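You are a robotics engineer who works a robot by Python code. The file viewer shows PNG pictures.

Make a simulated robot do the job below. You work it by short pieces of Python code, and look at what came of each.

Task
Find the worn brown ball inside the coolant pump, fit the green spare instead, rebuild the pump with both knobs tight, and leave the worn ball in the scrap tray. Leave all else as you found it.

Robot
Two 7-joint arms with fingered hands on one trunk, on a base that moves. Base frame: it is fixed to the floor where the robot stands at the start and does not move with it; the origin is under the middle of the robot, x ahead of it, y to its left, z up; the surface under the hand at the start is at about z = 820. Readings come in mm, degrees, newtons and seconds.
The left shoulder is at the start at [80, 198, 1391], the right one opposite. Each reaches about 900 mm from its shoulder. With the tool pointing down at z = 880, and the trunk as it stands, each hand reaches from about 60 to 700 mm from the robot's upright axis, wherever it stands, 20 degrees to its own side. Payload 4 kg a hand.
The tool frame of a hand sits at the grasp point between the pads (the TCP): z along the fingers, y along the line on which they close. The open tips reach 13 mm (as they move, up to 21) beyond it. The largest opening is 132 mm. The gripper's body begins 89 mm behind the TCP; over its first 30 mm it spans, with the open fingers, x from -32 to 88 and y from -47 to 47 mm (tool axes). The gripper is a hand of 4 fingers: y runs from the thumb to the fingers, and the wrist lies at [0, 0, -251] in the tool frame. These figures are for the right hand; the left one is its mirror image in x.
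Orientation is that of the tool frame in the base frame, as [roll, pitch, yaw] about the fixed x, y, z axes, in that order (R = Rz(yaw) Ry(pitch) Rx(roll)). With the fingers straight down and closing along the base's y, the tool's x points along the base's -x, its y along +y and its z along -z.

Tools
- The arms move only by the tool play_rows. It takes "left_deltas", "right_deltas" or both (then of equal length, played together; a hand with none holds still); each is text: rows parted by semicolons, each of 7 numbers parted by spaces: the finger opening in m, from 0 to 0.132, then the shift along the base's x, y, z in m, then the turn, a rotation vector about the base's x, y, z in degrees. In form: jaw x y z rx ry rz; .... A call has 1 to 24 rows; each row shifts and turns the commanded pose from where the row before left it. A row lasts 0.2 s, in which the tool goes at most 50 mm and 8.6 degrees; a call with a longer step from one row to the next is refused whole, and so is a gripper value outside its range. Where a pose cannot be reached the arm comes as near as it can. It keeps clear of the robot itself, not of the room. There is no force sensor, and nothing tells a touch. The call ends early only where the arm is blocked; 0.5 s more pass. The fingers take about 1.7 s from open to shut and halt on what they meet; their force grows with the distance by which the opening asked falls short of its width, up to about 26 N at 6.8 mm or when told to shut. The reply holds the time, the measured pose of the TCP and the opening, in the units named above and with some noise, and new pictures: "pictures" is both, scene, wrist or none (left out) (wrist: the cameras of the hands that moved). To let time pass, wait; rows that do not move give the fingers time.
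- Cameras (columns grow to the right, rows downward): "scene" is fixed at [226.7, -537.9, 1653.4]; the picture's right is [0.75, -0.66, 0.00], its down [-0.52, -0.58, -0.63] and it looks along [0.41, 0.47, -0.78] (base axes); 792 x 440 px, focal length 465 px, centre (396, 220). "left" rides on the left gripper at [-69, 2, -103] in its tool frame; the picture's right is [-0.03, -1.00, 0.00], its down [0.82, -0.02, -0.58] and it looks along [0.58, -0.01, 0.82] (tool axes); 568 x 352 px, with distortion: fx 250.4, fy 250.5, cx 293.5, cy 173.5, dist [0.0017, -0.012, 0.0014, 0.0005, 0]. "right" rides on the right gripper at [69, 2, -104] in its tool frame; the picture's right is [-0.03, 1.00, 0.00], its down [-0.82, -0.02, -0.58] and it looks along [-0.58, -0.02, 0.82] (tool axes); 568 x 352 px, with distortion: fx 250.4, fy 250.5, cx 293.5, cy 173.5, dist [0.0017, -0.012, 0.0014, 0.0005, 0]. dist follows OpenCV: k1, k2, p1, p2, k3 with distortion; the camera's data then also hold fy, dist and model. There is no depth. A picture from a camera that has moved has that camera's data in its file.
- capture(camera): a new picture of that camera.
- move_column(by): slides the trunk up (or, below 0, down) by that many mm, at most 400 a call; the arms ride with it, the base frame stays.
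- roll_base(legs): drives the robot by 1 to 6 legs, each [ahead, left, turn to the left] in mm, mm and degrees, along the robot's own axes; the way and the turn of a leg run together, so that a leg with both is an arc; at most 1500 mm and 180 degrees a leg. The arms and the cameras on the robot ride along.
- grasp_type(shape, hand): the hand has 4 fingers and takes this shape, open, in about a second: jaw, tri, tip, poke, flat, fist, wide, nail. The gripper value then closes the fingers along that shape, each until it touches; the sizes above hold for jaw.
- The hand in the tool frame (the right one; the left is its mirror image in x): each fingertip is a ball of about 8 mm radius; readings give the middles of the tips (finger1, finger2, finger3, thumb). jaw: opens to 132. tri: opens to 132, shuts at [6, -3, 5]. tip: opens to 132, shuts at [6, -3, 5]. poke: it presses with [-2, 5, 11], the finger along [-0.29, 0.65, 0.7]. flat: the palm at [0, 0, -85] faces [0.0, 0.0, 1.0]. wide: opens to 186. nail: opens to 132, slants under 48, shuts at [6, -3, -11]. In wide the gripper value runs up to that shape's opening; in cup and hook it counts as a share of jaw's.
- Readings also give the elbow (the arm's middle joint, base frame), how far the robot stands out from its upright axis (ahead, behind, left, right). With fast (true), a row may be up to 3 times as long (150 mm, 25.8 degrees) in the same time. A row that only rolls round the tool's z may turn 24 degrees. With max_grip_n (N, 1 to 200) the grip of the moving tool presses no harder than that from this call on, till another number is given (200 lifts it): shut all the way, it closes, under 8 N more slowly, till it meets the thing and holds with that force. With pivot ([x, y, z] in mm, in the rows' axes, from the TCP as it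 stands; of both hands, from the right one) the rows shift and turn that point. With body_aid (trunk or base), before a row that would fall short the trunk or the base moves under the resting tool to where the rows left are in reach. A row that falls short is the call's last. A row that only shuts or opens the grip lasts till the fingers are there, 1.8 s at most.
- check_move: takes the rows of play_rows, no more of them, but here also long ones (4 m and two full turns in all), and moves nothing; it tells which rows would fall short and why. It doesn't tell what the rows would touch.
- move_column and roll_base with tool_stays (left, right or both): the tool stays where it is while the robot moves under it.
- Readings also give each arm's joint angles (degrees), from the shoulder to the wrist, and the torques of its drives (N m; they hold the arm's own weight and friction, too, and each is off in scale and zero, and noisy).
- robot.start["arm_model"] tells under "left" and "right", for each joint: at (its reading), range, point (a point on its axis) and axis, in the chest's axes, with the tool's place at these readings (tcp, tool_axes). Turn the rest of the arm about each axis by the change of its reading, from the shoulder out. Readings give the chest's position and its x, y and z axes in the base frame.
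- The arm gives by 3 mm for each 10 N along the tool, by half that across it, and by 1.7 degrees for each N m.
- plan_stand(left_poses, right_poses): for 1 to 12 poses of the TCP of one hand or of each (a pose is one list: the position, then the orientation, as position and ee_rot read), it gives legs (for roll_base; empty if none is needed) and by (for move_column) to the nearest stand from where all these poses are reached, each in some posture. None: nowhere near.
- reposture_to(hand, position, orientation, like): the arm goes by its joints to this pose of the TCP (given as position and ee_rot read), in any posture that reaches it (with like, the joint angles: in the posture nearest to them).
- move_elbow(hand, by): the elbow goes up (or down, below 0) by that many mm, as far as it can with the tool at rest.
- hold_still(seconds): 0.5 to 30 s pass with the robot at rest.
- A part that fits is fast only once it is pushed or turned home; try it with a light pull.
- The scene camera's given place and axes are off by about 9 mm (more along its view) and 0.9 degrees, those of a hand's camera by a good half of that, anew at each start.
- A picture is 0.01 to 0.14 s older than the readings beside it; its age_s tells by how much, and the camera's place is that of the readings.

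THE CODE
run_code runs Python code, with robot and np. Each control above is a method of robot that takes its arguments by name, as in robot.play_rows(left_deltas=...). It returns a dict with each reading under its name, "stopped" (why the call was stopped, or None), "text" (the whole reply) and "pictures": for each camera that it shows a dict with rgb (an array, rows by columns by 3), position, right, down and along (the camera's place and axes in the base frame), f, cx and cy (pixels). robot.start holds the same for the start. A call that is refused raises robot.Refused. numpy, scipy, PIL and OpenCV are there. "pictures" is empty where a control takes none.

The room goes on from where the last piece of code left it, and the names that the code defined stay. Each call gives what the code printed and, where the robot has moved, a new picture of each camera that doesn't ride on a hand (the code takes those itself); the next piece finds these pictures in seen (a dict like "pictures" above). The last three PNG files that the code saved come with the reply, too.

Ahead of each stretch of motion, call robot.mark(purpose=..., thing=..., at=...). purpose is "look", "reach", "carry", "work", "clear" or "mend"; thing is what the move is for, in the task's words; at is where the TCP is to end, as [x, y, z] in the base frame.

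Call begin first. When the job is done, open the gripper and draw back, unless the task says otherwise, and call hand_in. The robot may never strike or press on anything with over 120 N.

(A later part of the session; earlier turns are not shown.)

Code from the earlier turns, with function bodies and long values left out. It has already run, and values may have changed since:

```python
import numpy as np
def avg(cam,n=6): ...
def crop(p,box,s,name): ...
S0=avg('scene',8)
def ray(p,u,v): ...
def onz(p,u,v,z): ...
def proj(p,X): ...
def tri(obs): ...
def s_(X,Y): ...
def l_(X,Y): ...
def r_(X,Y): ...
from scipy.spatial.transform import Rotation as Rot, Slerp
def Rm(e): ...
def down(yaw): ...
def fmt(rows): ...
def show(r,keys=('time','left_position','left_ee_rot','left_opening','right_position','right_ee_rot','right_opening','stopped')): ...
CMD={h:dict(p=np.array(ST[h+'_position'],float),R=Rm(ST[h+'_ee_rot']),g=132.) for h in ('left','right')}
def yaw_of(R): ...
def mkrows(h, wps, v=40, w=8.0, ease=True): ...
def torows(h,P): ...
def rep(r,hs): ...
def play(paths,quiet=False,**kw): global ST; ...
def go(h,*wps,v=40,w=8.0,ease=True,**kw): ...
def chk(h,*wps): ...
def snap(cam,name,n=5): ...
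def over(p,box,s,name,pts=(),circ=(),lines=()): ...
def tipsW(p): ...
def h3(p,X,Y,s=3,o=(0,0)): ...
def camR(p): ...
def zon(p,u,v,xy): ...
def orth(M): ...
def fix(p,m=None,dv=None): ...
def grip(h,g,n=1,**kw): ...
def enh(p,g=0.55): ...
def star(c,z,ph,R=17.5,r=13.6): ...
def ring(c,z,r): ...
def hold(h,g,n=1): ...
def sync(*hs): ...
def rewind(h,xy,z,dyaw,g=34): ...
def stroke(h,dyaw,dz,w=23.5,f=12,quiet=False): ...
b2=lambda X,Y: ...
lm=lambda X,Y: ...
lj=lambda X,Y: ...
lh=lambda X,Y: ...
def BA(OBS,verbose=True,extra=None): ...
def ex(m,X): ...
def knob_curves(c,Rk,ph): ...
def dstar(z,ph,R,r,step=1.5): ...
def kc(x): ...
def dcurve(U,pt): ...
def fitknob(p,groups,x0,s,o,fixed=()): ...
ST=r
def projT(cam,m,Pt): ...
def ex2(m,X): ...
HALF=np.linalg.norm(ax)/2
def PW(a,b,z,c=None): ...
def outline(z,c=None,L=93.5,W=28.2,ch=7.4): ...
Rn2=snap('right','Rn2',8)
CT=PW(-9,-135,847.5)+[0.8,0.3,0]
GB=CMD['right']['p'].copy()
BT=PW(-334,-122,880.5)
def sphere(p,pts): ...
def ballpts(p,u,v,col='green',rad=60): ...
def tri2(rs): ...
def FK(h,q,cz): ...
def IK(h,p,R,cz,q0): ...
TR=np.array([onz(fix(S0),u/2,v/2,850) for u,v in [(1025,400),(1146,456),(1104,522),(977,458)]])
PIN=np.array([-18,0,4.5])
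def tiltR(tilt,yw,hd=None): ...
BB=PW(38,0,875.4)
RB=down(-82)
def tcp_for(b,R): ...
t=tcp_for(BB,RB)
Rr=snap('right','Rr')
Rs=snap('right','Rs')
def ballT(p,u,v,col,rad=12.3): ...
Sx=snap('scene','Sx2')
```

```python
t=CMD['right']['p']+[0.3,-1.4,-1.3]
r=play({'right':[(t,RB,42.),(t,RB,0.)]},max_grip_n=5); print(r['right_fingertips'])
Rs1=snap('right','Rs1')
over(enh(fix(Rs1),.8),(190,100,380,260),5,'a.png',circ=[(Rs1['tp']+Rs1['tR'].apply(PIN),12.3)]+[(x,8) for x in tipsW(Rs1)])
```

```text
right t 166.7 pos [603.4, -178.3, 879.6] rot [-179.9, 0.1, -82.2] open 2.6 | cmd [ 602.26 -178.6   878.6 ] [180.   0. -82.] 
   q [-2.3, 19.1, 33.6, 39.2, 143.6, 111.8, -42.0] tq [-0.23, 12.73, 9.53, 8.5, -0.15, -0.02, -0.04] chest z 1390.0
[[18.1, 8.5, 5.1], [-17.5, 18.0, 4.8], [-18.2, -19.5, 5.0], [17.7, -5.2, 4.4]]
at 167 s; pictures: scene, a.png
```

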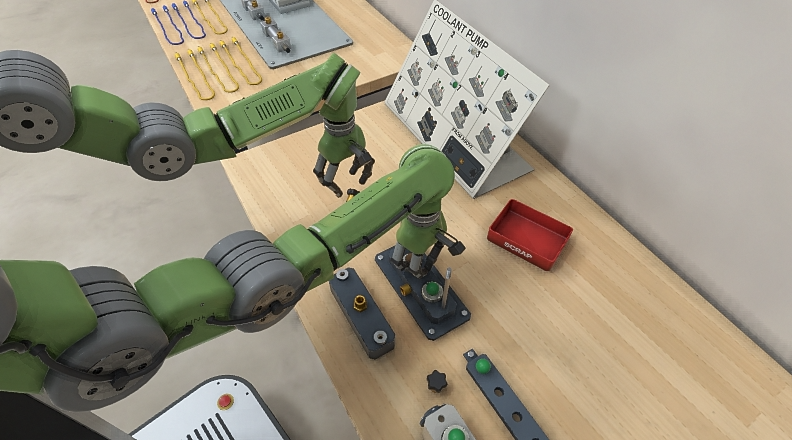

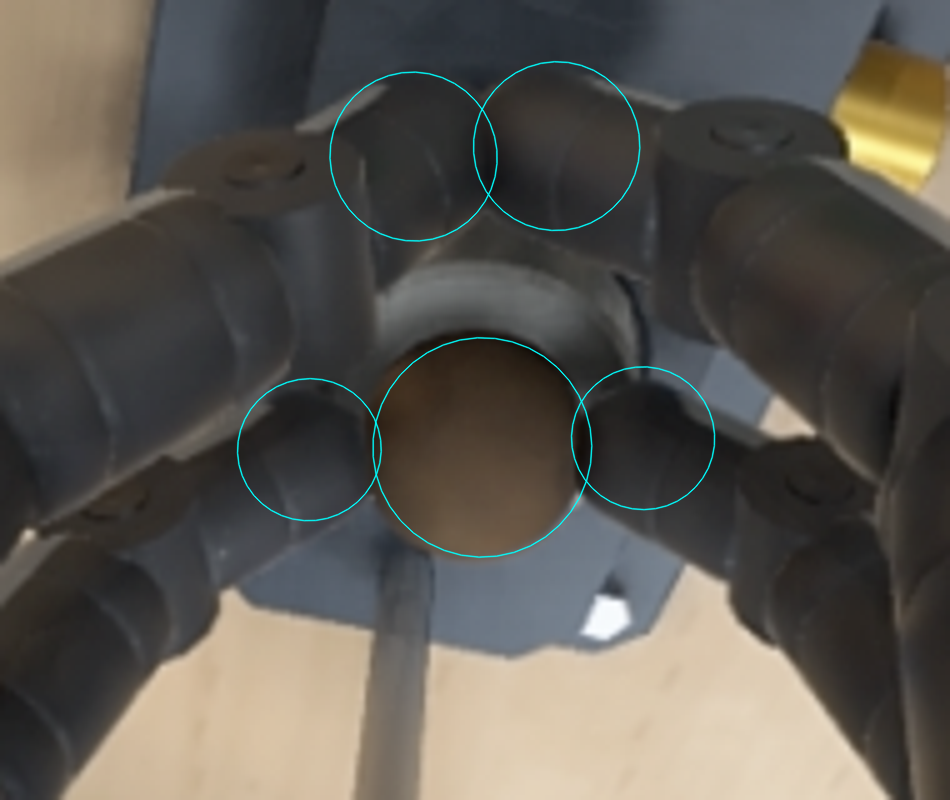

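```python
robot.mark(purpose='carry',thing='worn brown ball',at=[850,-250,850])
r=go('right',dict(p=t+[0,0,22],v=12),dict(p=t+[45,-8,50],v=22)); print(r['right_fingertips'])
Rs2=snap('right','Rs2',2)
ok=abs(r['right_fingertips'][1][1]-r['right_fingertips'][2][1])>30
if ok:
    r=robot.roll_base(legs=[[110,0,0]],tool_stays='left'); ST=r; print(r['text'])
Rs3=snap('right','Rs3')
over(enh(fix(Rs3),.8),(0,0,568,352),3,'a.png',circ=[(Rs3['tp']+Rs3['tR'].apply(PIN),12.3)],lines=[np.vstack([TR,TR[:1]])])
```

```text
right t 168.2 pos [647.6, -187.1, 930.7] rot [180.0, 0.1, -82.2] open 2.3 | cmd [ 647.26 -186.6   928.6 ] [180.   0. -82.] 
   q [-1.2, 32.2, 29.8, 31.5, 142.4, 114.2, -44.3] tq [0.22, 14.42, 9.96, 8.9, -0.09, 0.01, -0.03] chest z 1390.3
[[18.1, 8.5, 5.1], [-17.5, 18.0, 4.8], [-18.2, -19.5, 5.0], [17.5, -3.7, 5.0]]
time: 171.3
left_position: [612.0, 73.5, 908.6]
left_ee_rot: [-179.7, 0.2, 87.2]
left_opening: 44.7
left_shape: jaw
left_fingertips: [[-18.2, 29.5, 4.9], [17.8, 29.3, 4.7], [18.0, -29.6, 5.2], [-18.3, -30.1, 5.0]]
left_joint angles: [-16.6, 19.3, -1.8, 94.2, 121.4, 146.2, 135.0]
left_joint torques: [2.88, 13.35, 14.3, 2.33, -0.06, -0.51, 0.23]
left_elbow: [326.2, 155.3, 1081.1]
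right_position: [757.7, -184.8, 930.8]
right_ee_rot: [-179.9, 0.0, -82.0]
right_opening: 2.3
right_shape: tri
right_fingertips: [[18.1, 8.5, 5.1], [-17.5, 18.0, 4.8], [-18.2, -19.5, 5.0], [17.5, -3.7, 5.0]]
right_joint angles: [-1.2, 32.1, 29.8, 31.6, 142.5, 114.0, -44.2]
right_joint torques: [-0.47, 14.89, 9.85, 8.04, -0.01, -0.18, -0.03]
right_elbow: [442.6, -190.4, 1198.7]
trunk travel left (down, up): [-800.0, 40.0]
robot x, y, heading: [111.3, 1.1, 0.6]
stands out: [703.0, 275.0, 282.0, 281.0]
chest position: [114.8, -1.3, 1391.0]
chest axes: [[1.0, 0.0031, -0.0025], [-0.0031, 1.0, 0.0003], [0.0025, -0.0003, 1.0]]
at 171 s; pictures: scene, a.png
```

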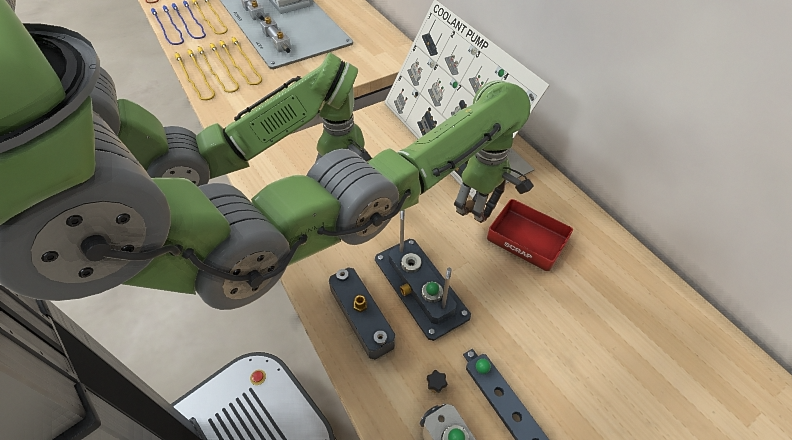

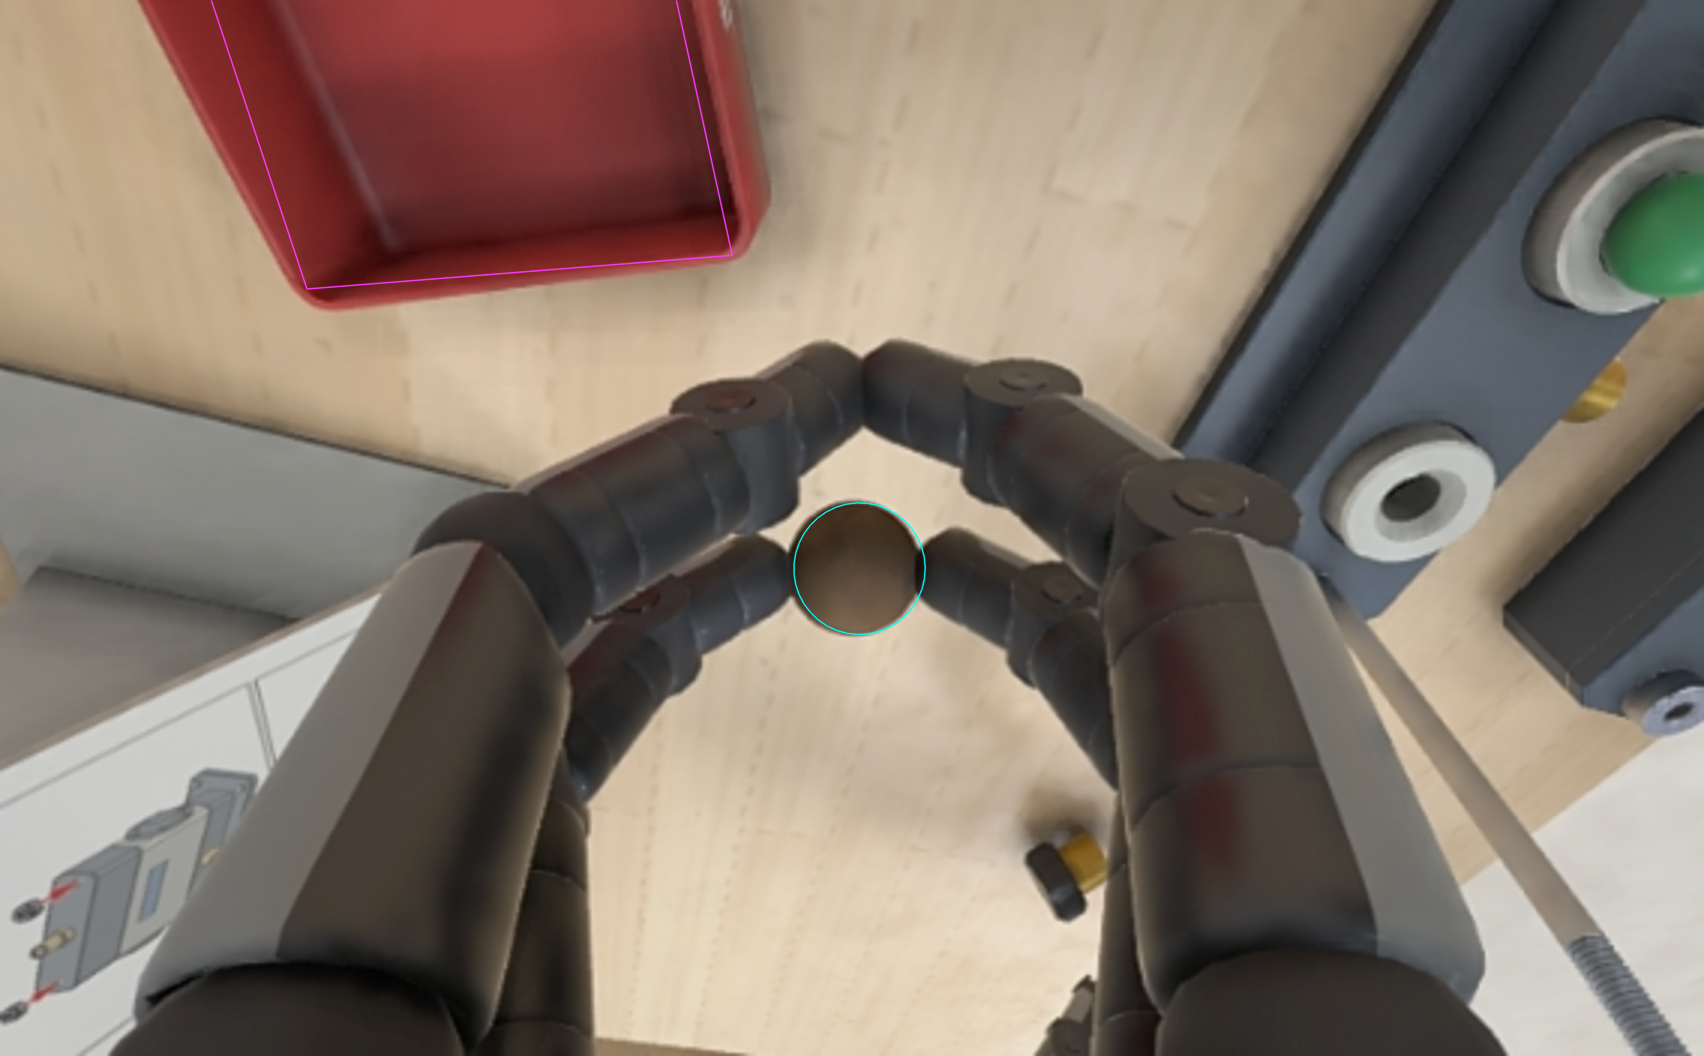

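```python
sync('left','right'); CMD['right']['p']=np.array([757.3,-185.2,929.2]); CMD['right']['R']=RB
for k,o in {'nearL':[h3(Rs3,741,258),(S0,977/2,458/2),h3(Rn2,355,358)],'farL':[h3(Rs3,318,305),h3(Rn2,183,462),(S0,1025/2,400/2)],'floor':[h3(Rs3,398,247),h3(Rn2,232,414),s_(902,156)]}.items(): print(k,*tri([(fix(p),u,v) for p,u,v in o]))
CH=np.array([114.8,-1.3])
def IKc(h,p,R,cz,q0):
    d=np.array([CH[0]-5,CH[1]+2,0]); q,e,pts=IK(h,np.array(p)-d,R,cz,q0); return q,e,pts+d
for tilt,yw,hd in [(30,-10,-20),(33,-10,-22),(36,-10,-25),(38,0,-25),(40,-10,-25)]:
    R=tiltR(tilt,yw,hd)
    for b in ([840,-255,839],[835,-255,885]):
        q,e,pts=IKc('right',tcp_for(b,R),R,1391,np.array([0,40,10,30,150,90,-110.])); print(tilt,yw,hd,b,q.round(),round(e,1),pts[3].round(),pts[5].round())
```

```text
nearL [ 786.81 -202.87  859.86] [1.1, 2.4, 2.2]
farL [ 891.11 -179.07  855.5 ] [1.6, 1.0, 2.5]
floor [ 885.77 -185.06  825.55] [1.4, 0.9, 2.1]
30 -10 -20 [840, -255, 839] [  2.  41.   3.  33. 153.  58. -92.] 0.0 [ 445. -205. 1170.] [ 735. -214. 1069.]
30 -10 -20 [835, -255, 885] [  2.  32.  13.  44. 150.  71. -99.] 0.0 [ 426. -205. 1157.] [ 730. -214. 1115.]
33 -10 -22 [840, -255, 839] [  1.  38.   5.  36. 150.  57. -89.] 0.0 [ 434. -201. 1158.] [ 726. -205. 1063.]
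33 -10 -22 [835, -255, 885] [  1.  30.  13.  46. 148.  69. -96.] 0.0 [ 416. -201. 1148.] [ 721. -205. 1109.]
36 -10 -25 [840, -255, 839] [ -0.  36.   5.  38. 145.  55. -85.] 0.0 [ 426. -196. 1151.] [ 718. -193. 1056.]
36 -10 -25 [835, -255, 885] [ -0.  28.  13.  48. 144.  67. -93.] 0.0 [ 409. -196. 1141.] [ 713. -193. 1102.]
38 0 -25 [840, -255, 839] [ -1.  34.   6.  39. 144.  54. -92.] 0.0 [ 420. -193. 1145.] [ 712. -187. 1051.]
38 0 -25 [835, -255, 885] [  -1.   26.   14.   49.  143.   65. -101.] 0.0 [ 402. -193. 1136.] [ 707. -187. 1097.]
40 -10 -25 [840, -255, 839] [ -1.  32.   5.  42. 143.  52. -81.] 0.0 [ 412. -193. 1138.] [ 705. -187. 1046.]
40 -10 -25 [835, -255, 885] [ -1.  25.  13.  51. 142.  64. -90.] 0.0 [ 395. -193. 1130.] [ 700. -187. 1092.]
at 171 s; pictures: none, as the robot has not moved
```

```python
RT=tiltR(26,-2,-17); R1_=tiltR(17,-35,-17)
W=[dict(p=tcp_for([805,-225,915],R1_),R=R1_),dict(p=tcp_for([842,-256,885],RT),R=RT,v=22),dict(p=tcp_for([845,-258,848],RT),v=16),dict(p=tcp_for([845,-258,838.5],RT),v=7)]
chk('right',*W)
c=robot.check_move(right_deltas=fmt(torows('right',mkrows('right',W,v=100,w=45,ease=False))))['text']
if c.startswith('every'):
    r=go('right',*W,v=30); print(r['right_fingertips'])
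    Rs4=snap('right','Rs4'); over(enh(fix(Rs4),.8),(0,0,568,352),2,'a.png',circ=[(Rs4['tp']+Rs4['tR'].apply(PIN),12.3)])
    Sx=snap('scene','Sx3'); crop(Sx,(460,170,600,290),7,'c.png')
```

```text
every row is in reach
right fingertips at the last pose, as now bent (base frame): [[877.0, -266.0, 854.0], [844.0, -275.0, 840.0], [846.0, -239.0, 836.0], [878.0, -255.0, 853.0]]
right t 174.8 pos [860.8, -256.6, 852.1] rot [173.0, -25.2, -0.6] open 2.3 | cmd [ 859.42 -257.54  850.17] [172.81 -25.05  -0.4 ] 
   q [2.8, 47.4, 4.6, 21.5, 156.6, 56.3, -101.2] tq [-0.77, 14.61, 7.67, 6.53, 0.04, -0.33, 0.05] chest z 1391.1
[[18.1, 8.5, 5.1], [-17.5, 18.0, 4.8], [-18.2, -19.5, 5.0], [17.5, -3.7, 5.0]]
at 175 s; pictures: scene, a.png, c.png
```

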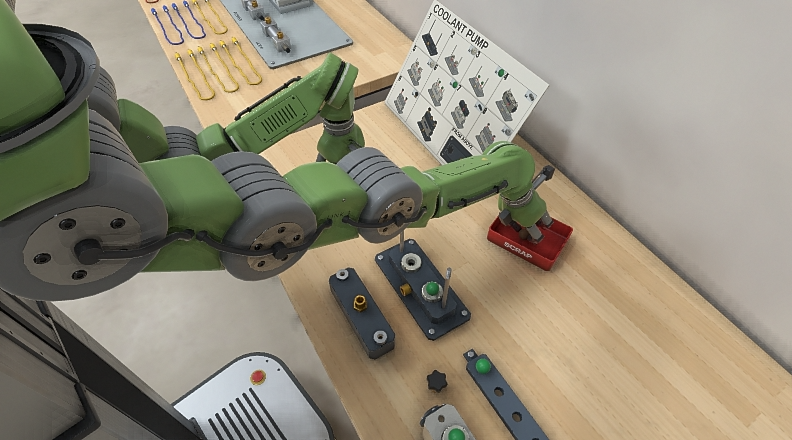

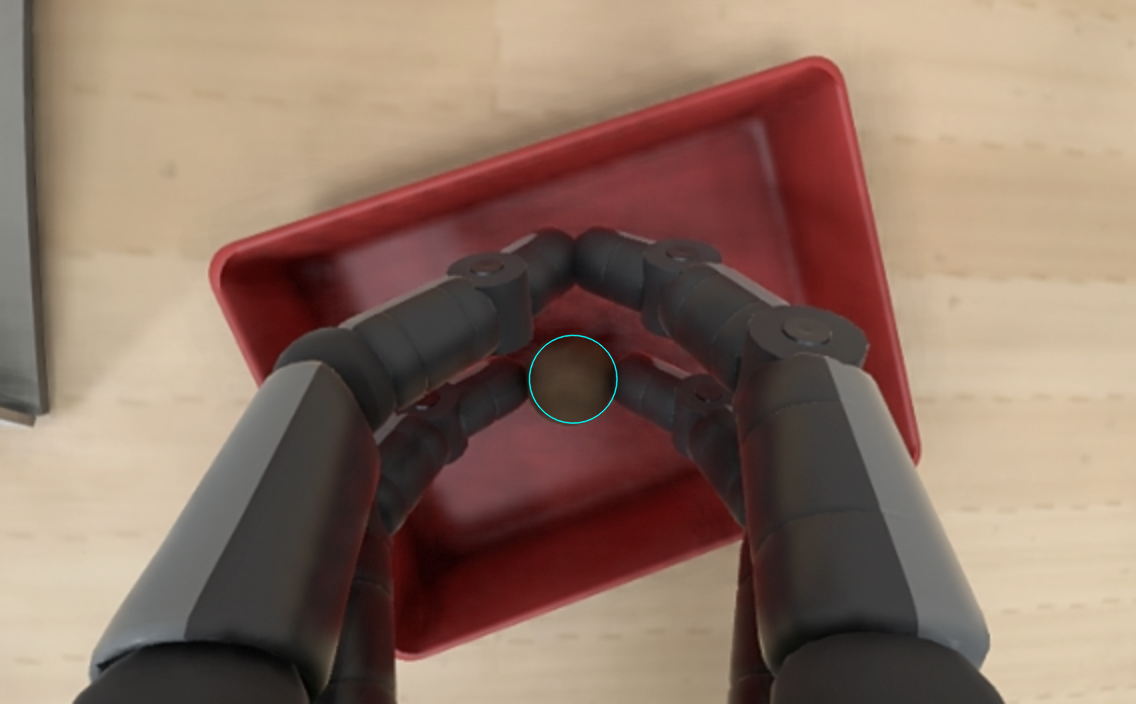

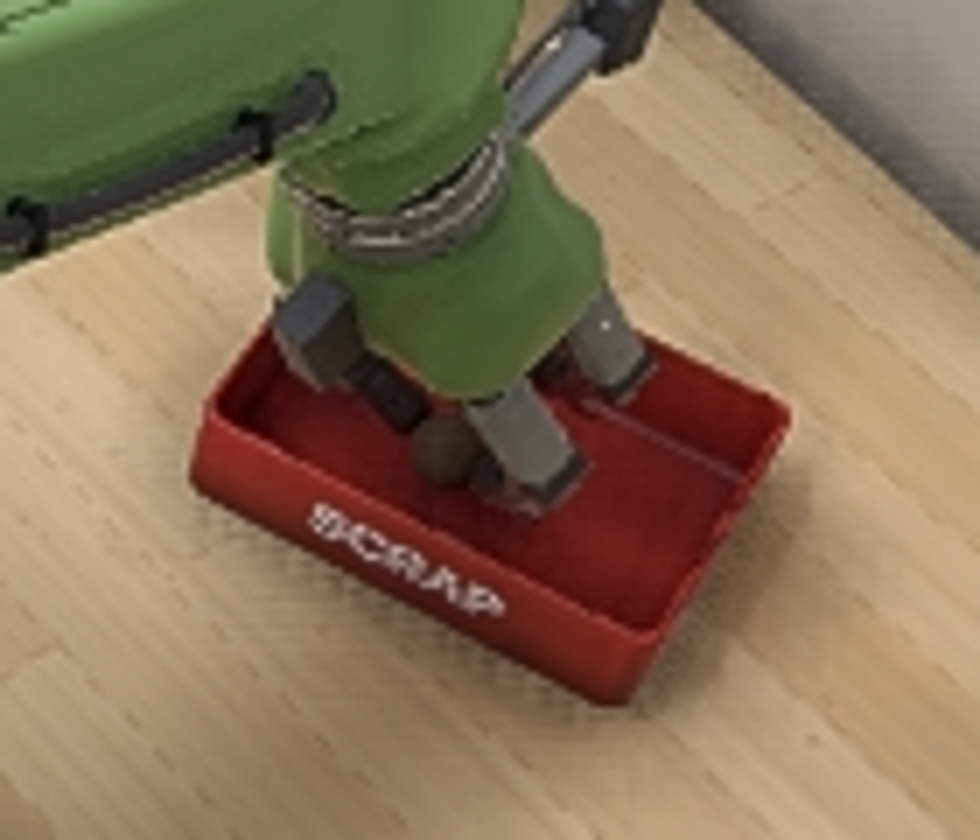

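```python
robot.mark(purpose='clear',thing='worn brown ball',at=[850,-262,910])
r=grip('right',42,max_grip_n=200)
GBALL=np.array([553.7,-396.7,846.7]); RG=down(-82)
tg=tcp_for(GBALL,RG)
robot.mark(purpose='reach',thing='green spare ball',at=tg.tolist())
p=CMD['right']['p']
W=[dict(p=p+[-12,0,55],v=22),dict(p=[760,-320,925],R=tiltR(12,-35,-17)),dict(p=[620,-405,920],R=down(-75)),dict(p=tg+[0,0,45],R=RG,g=44)]
c=robot.check_move(right_deltas=fmt(torows('right',mkrows('right',W,v=100,w=45,ease=False))))['text']; print(c)
if c.startswith('every'):
    r=go('right',*W,v=38)
    Rt1=snap('right','Rt1'); over(enh(fix(Rt1),.8),(150,50,420,260),5,'a.png',circ=[(GBALL,12.3)])
    Sx=snap('scene','Sx4'); crop(Sx,(460,170,600,290),7,'c.png')
```

```text
right t 176.9 pos [859.6, -256.4, 850.0] rot [173.1, -25.1, -0.7] open 41.1 | cmd [ 859.42 -257.54  850.17] [172.81 -25.05  -0.4 ] 
   q [2.8, 46.7, 5.1, 21.8, 156.7, 56.5, -101.3] tq [-0.12, 16.47, 9.03, 7.87, -0.19, -0.72, 0.02] chest z 1390.6
every row is in reach
right fingertips at the last pose, as now bent (base frame): [[530.0, -436.0, 892.0], [525.0, -400.0, 892.0], [583.0, -392.0, 892.0], [588.0, -428.0, 891.0]]
right t 181.3 pos [554.4, -415.5, 898.5] rot [-179.8, 0.2, -81.9] open 42.9 | cmd [ 556.21 -414.52  896.2 ] [-180.    0.  -82.] 
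   q [31.3, -10.5, 55.1, 55.4, 137.1, 124.0, -82.5] tq [-0.03, 8.35, 9.58, 8.36, -0.06, -0.12, -0.03] chest z 1393.2
at 181 s; pictures: scene, a.png, c.png
```

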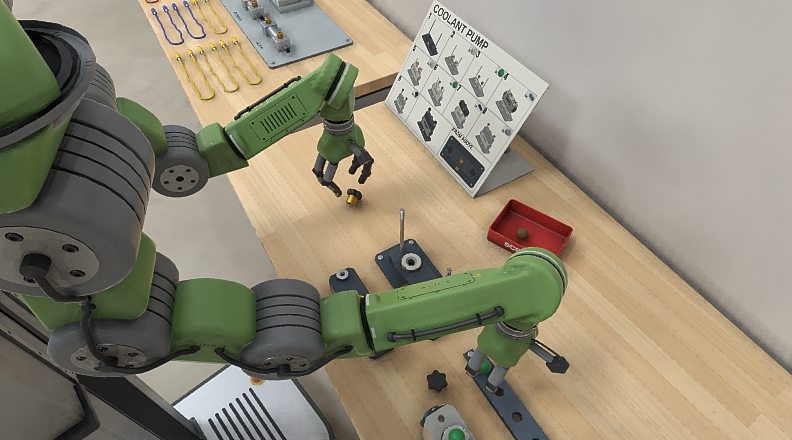

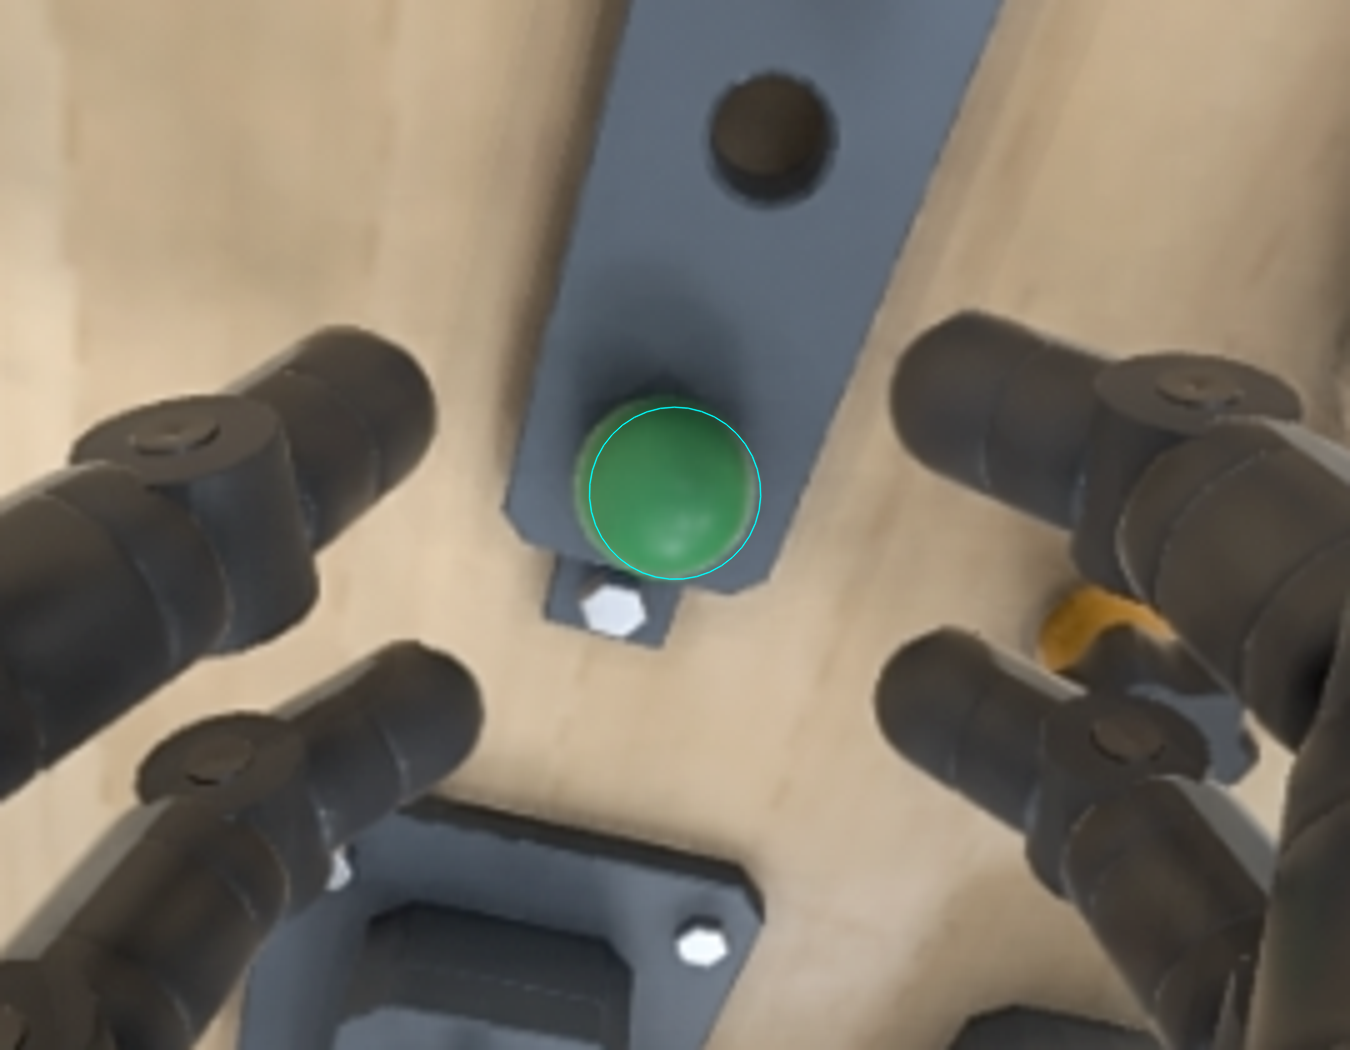

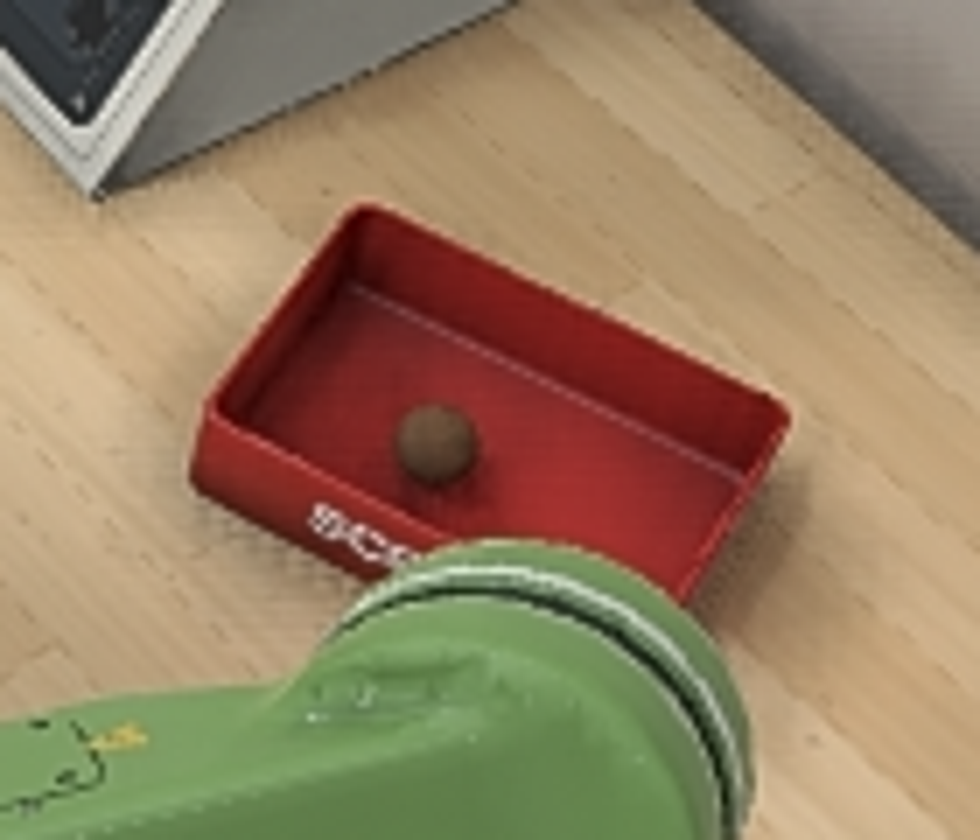

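```python
def ball_at_z(p,u,v,z,col='green'):
    o,d,s=sphere(p,ballpts(p,u,v,col)); X=o+d*(z-o[2])/d[2]; return X,np.linalg.norm(X-o)*s
X,rad=ball_at_z(Rt1,150+666/5,50+488/5,846.7); print(X,rad)
dp=tcp_for(X,RG)-Rt1['tp']; print(dp)
tg=CMD['right']['p']+dp+[0,0,0.5]
r=go('right',dict(p=tg+[0,0,15],v=20),dict(p=tg,g=42,v=10))
Rt2=snap('right','Rt2')
o,d,s=sphere(Rt2,ballpts(Rt2,286,188)); P0=Rt2['tp']+Rt2['tR'].apply(PIN); e=(o+d*((P0-o)@d))-P0; print('off line (tool)',Rt2['tR'].inv().apply(e),'rad',s*((P0-o)@d))
over(enh(fix(Rt2),.8),(190,100,380,260),6,'a.png',circ=[(P0,12.3)]+[(x,8) for x in tipsW(Rt2)])
```

```text
[ 555.18 -397.25  846.7 ] 12.451453526493955
[  3.28   0.42 -47.3 ]
right t 182.8 pos [558.2, -414.7, 850.5] rot [-179.8, 0.2, -81.9] open 42.8 | cmd [ 559.49 -414.1   849.4 ] [-180.    0.  -82.] 
   q [31.0, -6.7, 46.6, 53.5, 142.7, 114.1, -76.6] tq [-0.85, 9.24, 8.6, 8.26, 0.01, -0.14, -0.01] chest z 1393.2
off line (tool) [0.31 0.4  0.26] rad 12.329446239411771
at 183 s; pictures: scene, a.png
```

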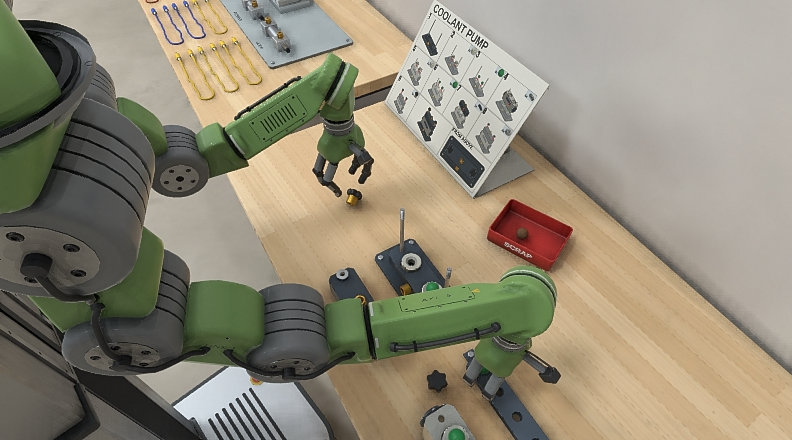

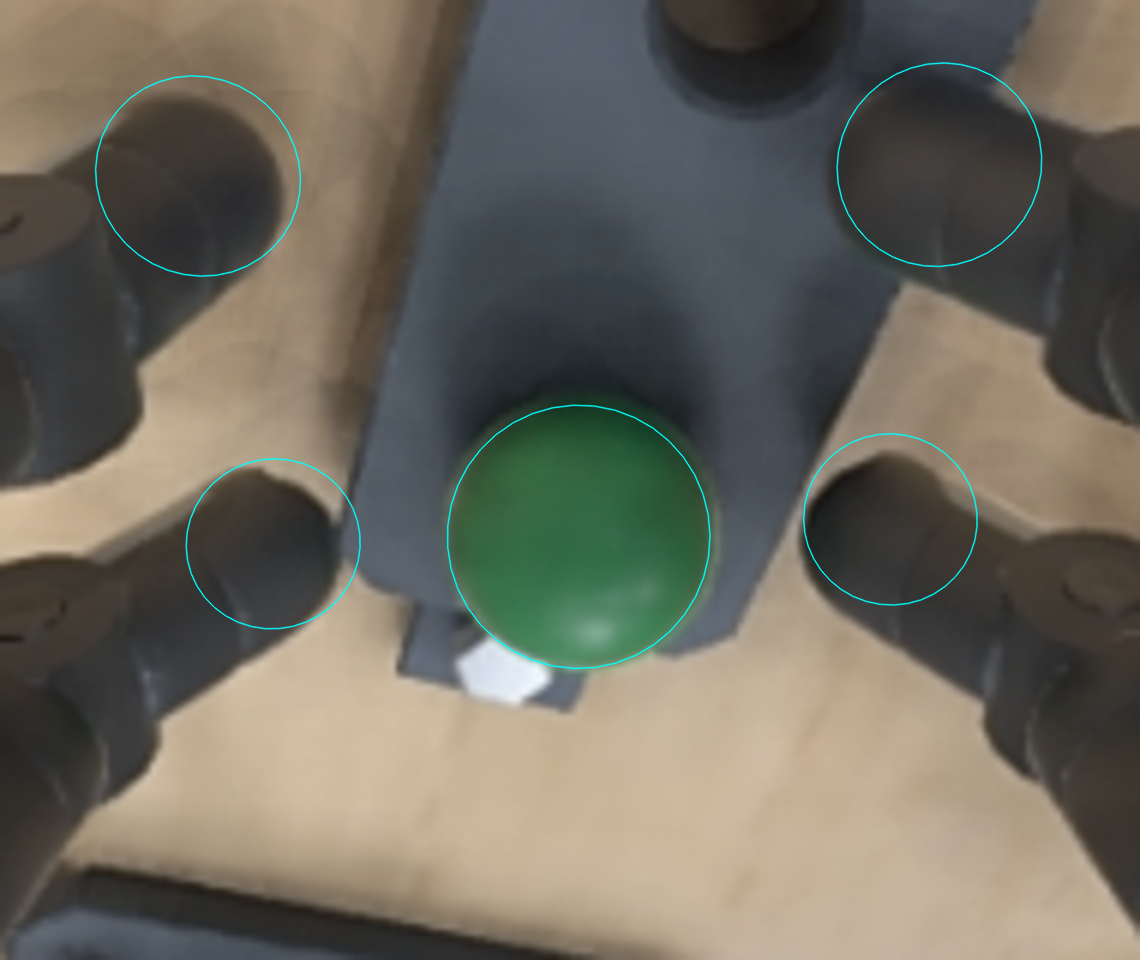

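```python
r=grip('right',0,max_grip_n=5); print(r['right_fingertips'])
ts=np.array([602.3,-178.4,878.8])
robot.mark(purpose='carry',thing='green spare ball',at=ts.tolist())
W=[dict(p=tg+[0,0,25],v=14),dict(p=[610,-400,915]),dict(p=[675,-335,928]),dict(p=[690,-250,928]),dict(p=[672,-195,925],v=25),dict(p=ts+[22,-4,34],v=20),dict(p=ts+[0,0,20],v=14)]
c=robot.check_move(right_deltas=fmt(torows('right',mkrows('right',W,v=100,w=45,ease=False))))['text']; print(c)
if c.startswith('every') and abs(r['right_fingertips'][1][1]-r['right_fingertips'][2][1])>30:
    r=go('right',*W,v=32); print(r['right_fingertips'])
    Rt3=snap('right','Rt3'); P0=Rt3['tp']+Rt3['tR'].apply(PIN)
    over(enh(fix(Rt3),.8),(150,0,420,260),5,'a.png',circ=[(P0,12.3),(PW(-38,0,875.4),12.3)],lines=[ring(PW(38,0,0),865.5,19.7),ring(PW(-38,0,0),865.5,19.7)])
```

```text
right t 185.1 pos [558.1, -414.7, 850.6] rot [-179.7, 0.2, -81.9] open 3.3 | cmd [ 559.49 -414.1   849.4 ] [-180.    0.  -82.] 
   q [31.0, -6.8, 46.6, 53.6, 142.7, 114.1, -76.6] tq [-0.06, 8.99, 8.66, 8.07, -0.08, -0.21, 0.0] chest z 1393.2
[[18.1, 8.2, 6.8], [-17.3, 20.4, 4.7], [-17.7, -17.6, 4.7], [17.7, -4.3, 5.0]]
every row is in reach
right fingertips at the last pose, as now bent (base frame): [[597.0, -197.0, 893.0], [580.0, -163.0, 894.0], [618.0, -157.0, 894.0], [609.0, -195.0, 894.0]]
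right t 189.7 pos [603.7, -177.2, 899.7] rot [-179.7, 0.1, -81.9] open 3.0 | cmd [ 602.3 -178.4  898.8] [-180.    0.  -82.] 
   q [-2.7, -11.0, 50.8, 62.5, 134.8, 127.4, -50.6] tq [-0.31, 8.61, 8.7, 8.14, -0.08, -0.22, -0.01] chest z 1394.3
[[18.1, 8.2, 6.8], [-17.3, 20.4, 4.7], [-17.7, -17.6, 4.7], [17.7, -4.3, 5.0]]
at 190 s; pictures: scene, a.png
```

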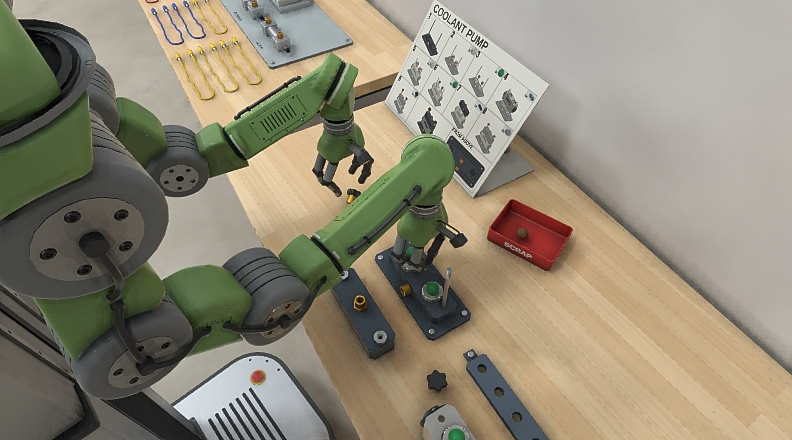

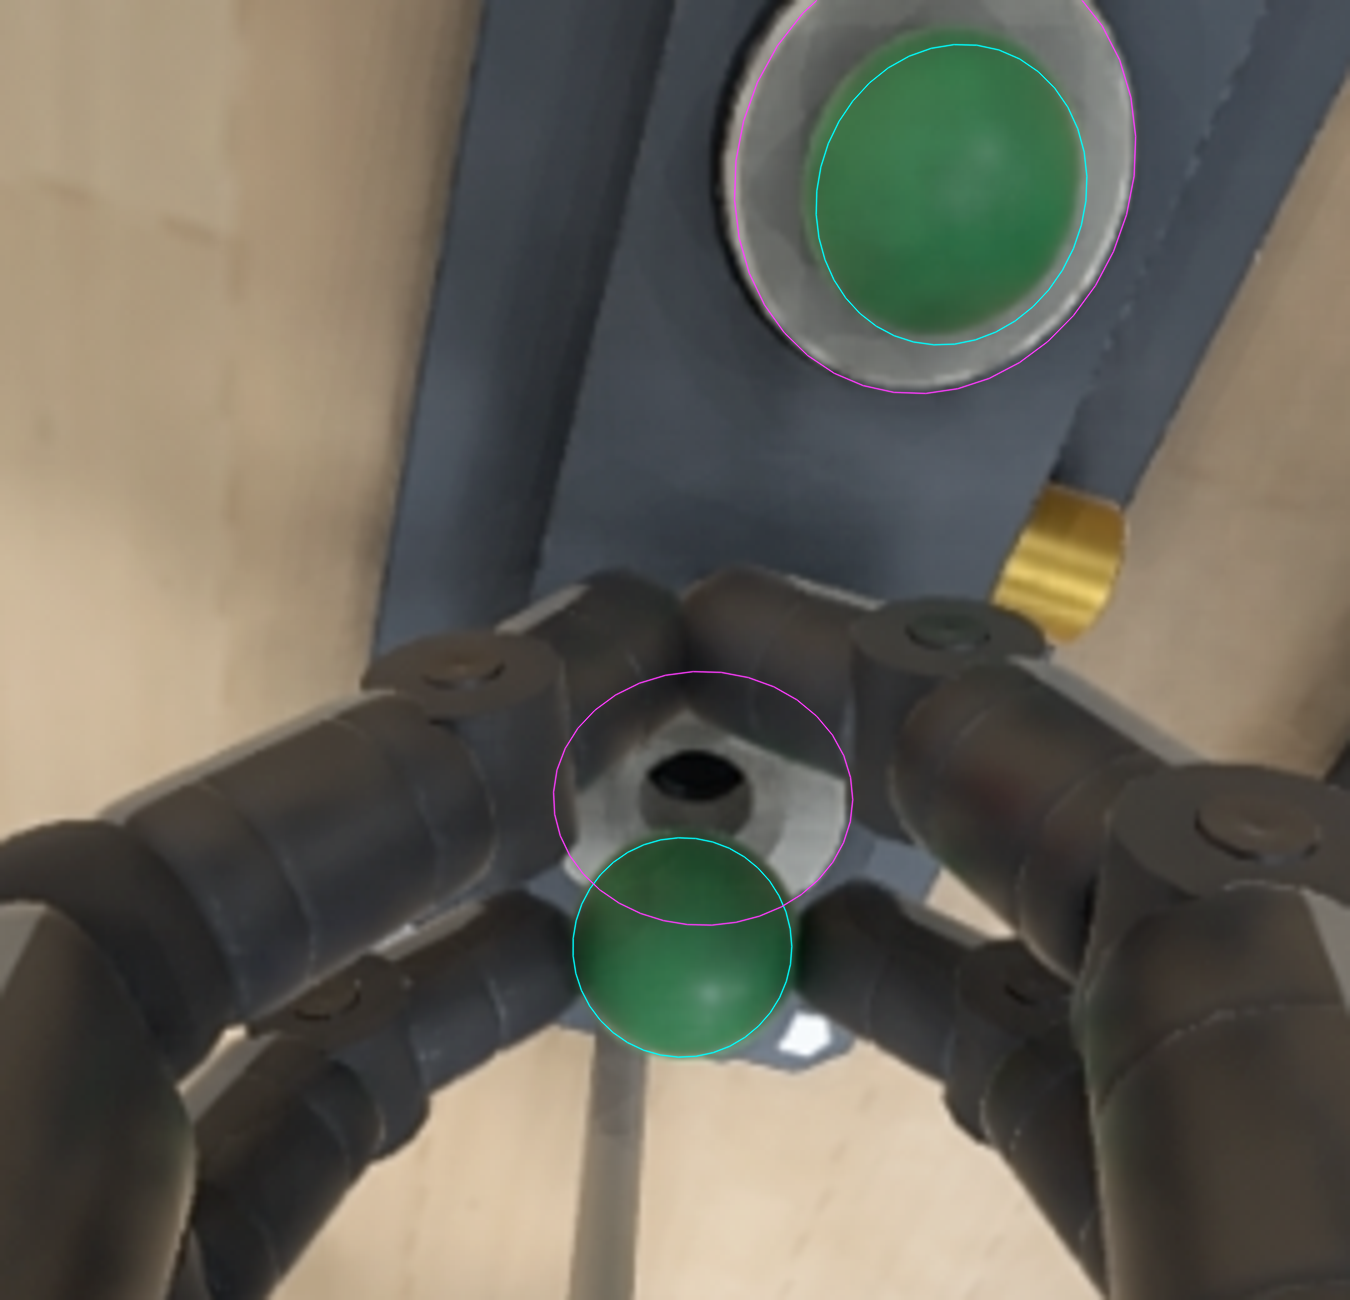

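```python
ts=CMD['right']['p']+[-0.9,-0.8,-20]
r=go('right',dict(p=ts),v=7)
robot.mark(purpose='clear',thing='green spare ball',at=(ts+[0,0,60]).tolist())
r=grip('right',44,max_grip_n=200)
r=go('right',dict(p=ts+[0,0,62]),v=20)
Rt4=snap('right','Rt4')
over(enh(fix(Rt4),.8),(150,0,420,260),4,'a.png',circ=[(PW(38,0,875.4),12.3),(PW(-38,0,875.4),12.3)])
for cz in (1394,1430):
    for nm,p,yw in [('body',BT,-101),('body up',BT+[0,0,70],-101),('mid',PW(-200,-115,1010),-101),('mid2',PW(-20,-65,1068),-101),('over',GB+[0,0,150],-101),('cover',CT,-101),('cover up',PW(-9,-125,975),-101),('cover up2',PW(-9,-75,1026),-101),('knob',[473,-361,850],0),('rod',[577,-271,1040],20)]:
        q,e,pts=IKc('right',p,down(yw),cz,np.array([0,-11,55,60,130,135,-60.])); print(cz,nm,q.round(),round(e,1))
```

```text
right t 190.9 pos [601.7, -179.1, 878.7] rot [-179.8, 0.2, -81.9] open 3.0 | cmd [ 601.4 -179.2  878.8] [-180.    0.  -82.] 
   q [-2.6, -10.4, 47.5, 62.5, 137.4, 123.3, -48.2] tq [0.55, 7.24, 8.2, 7.83, -0.23, -0.18, -0.02] chest z 1394.3
right t 191.8 pos [600.9, -178.7, 877.2] rot [-179.8, 0.2, -81.9] open 44.0 | cmd [ 601.4 -179.2  878.8] [-180.    0.  -82.] 
   q [-2.5, -10.5, 47.5, 62.6, 137.4, 123.2, -48.2] tq [-0.13, 8.04, 8.87, 8.41, -0.1, -0.08, -0.02] chest z 1394.2
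right t 193.3 pos [601.7, -177.0, 941.8] rot [-179.7, 0.2, -81.9] open 44.6 | cmd [ 601.4 -179.2  940.8] [-180.    0.  -82.] 
   q [-2.6, -13.6, 58.6, 62.7, 128.6, 136.7, -56.9] tq [0.22, 8.15, 9.26, 7.95, -0.14, 0.0, -0.08] chest z 1394.2
1394 body [ 54. -20.  55.  65. 137. 123. -86.] 0.0
1394 body up [ 54. -25.  69.  63. 129. 137. -95.] 0.0
1394 mid [ 35. -48.  87.  74. 119. 149. -85.] 0.0
1394 mid2 [  1. -42.  95.  66. 106. 164. -64.] 6.4
1394 over [  1. -21.  91.  46. 111. 158. -59.] 0.0
1394 cover [ -4. -37.  45.  88. 139. 119. -26.] 0.0
1394 cover up [ -3. -45.  69.  90. 118. 151. -48.] 0.0
1394 cover up2 [ -1. -41.  87.  70. 113. 157. -55.] 0.0
1394 knob [  30.  -33.   61.   65.  143.  114. -158.] 0.0
1394 rod [  10.  -28.   95.   43.  126.  139. -172.] 12.2
1430 body [ 54. -18.  49.  63. 142. 116. -82.] 0.0
1430 body up [ 54. -23.  61.  65. 133. 130. -90.] 0.0
1430 mid [ 35. -43.  76.  78. 123. 144. -81.] 0.0
1430 mid2 [  1. -40.  89.  67. 113. 157. -58.] 0.0
1430 over [  1. -20.  80.  55. 114. 155. -56.] 0.0
1430 cover [ -4. -35.  42.  84. 144. 111. -21.] 0.0
1430 cover up [ -3. -40.  59.  92. 124. 143. -42.] 0.0
1430 cover up2 [ -1. -36.  74.  76. 116. 152. -51.] 0.0
1430 knob [  30.  -29.   54.   63.  146.  107. -154.] 0.0
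1430 rod [  11.  -28.   92.   42.  130.  135. -171.] 0.0
at 193 s; pictures: scene, a.png
```

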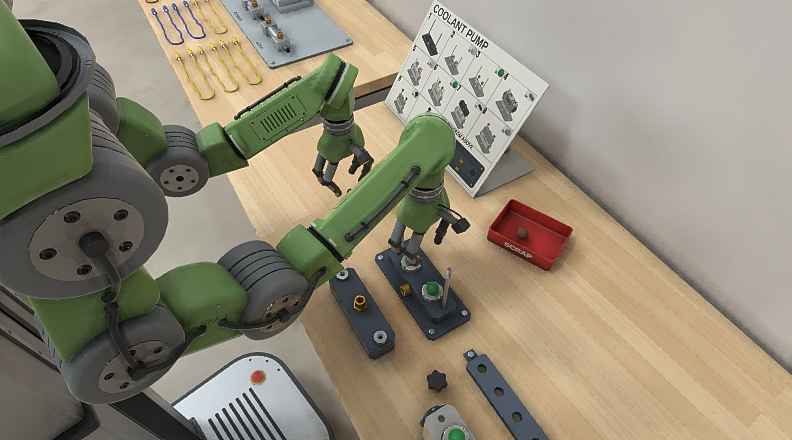

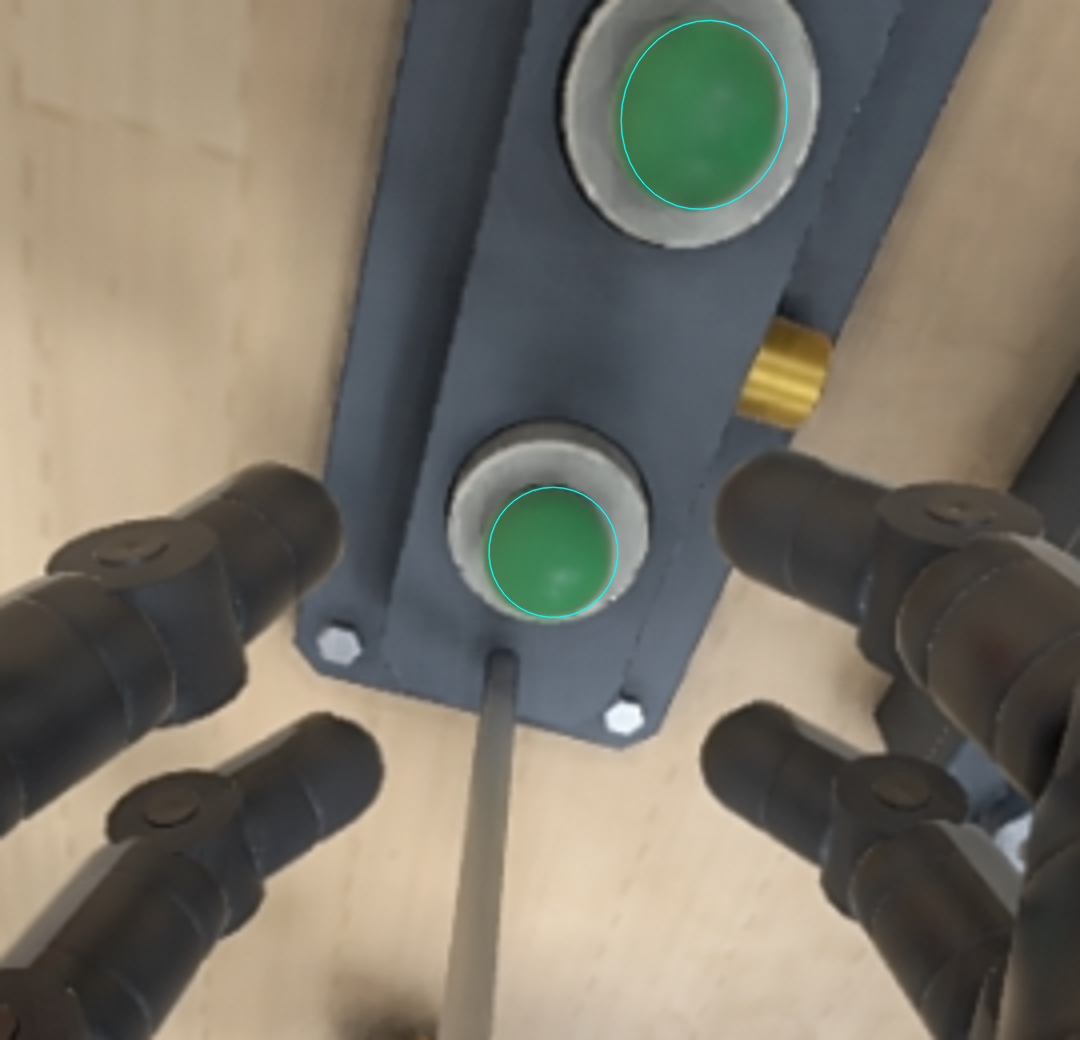

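```python
Lq=snap('left','Lq',8); print(Lq['tp'],CMD['left']['p'],Lq['position'])
crop(enh(Lq,.7),(220,70,340,170),9,'a.png')
crop(enh(Rs3,.7),(325,260,385,320),14,'b.png')
crop(enh(Rr,.7),(225,225,285,285),14,'c.png')
```

```text
[612.3  73.7 909.2] [612.   73.5 908.6] [ 612.5    2.7 1012.7]
at 193 s; pictures: a.png, b.png, c.png
```

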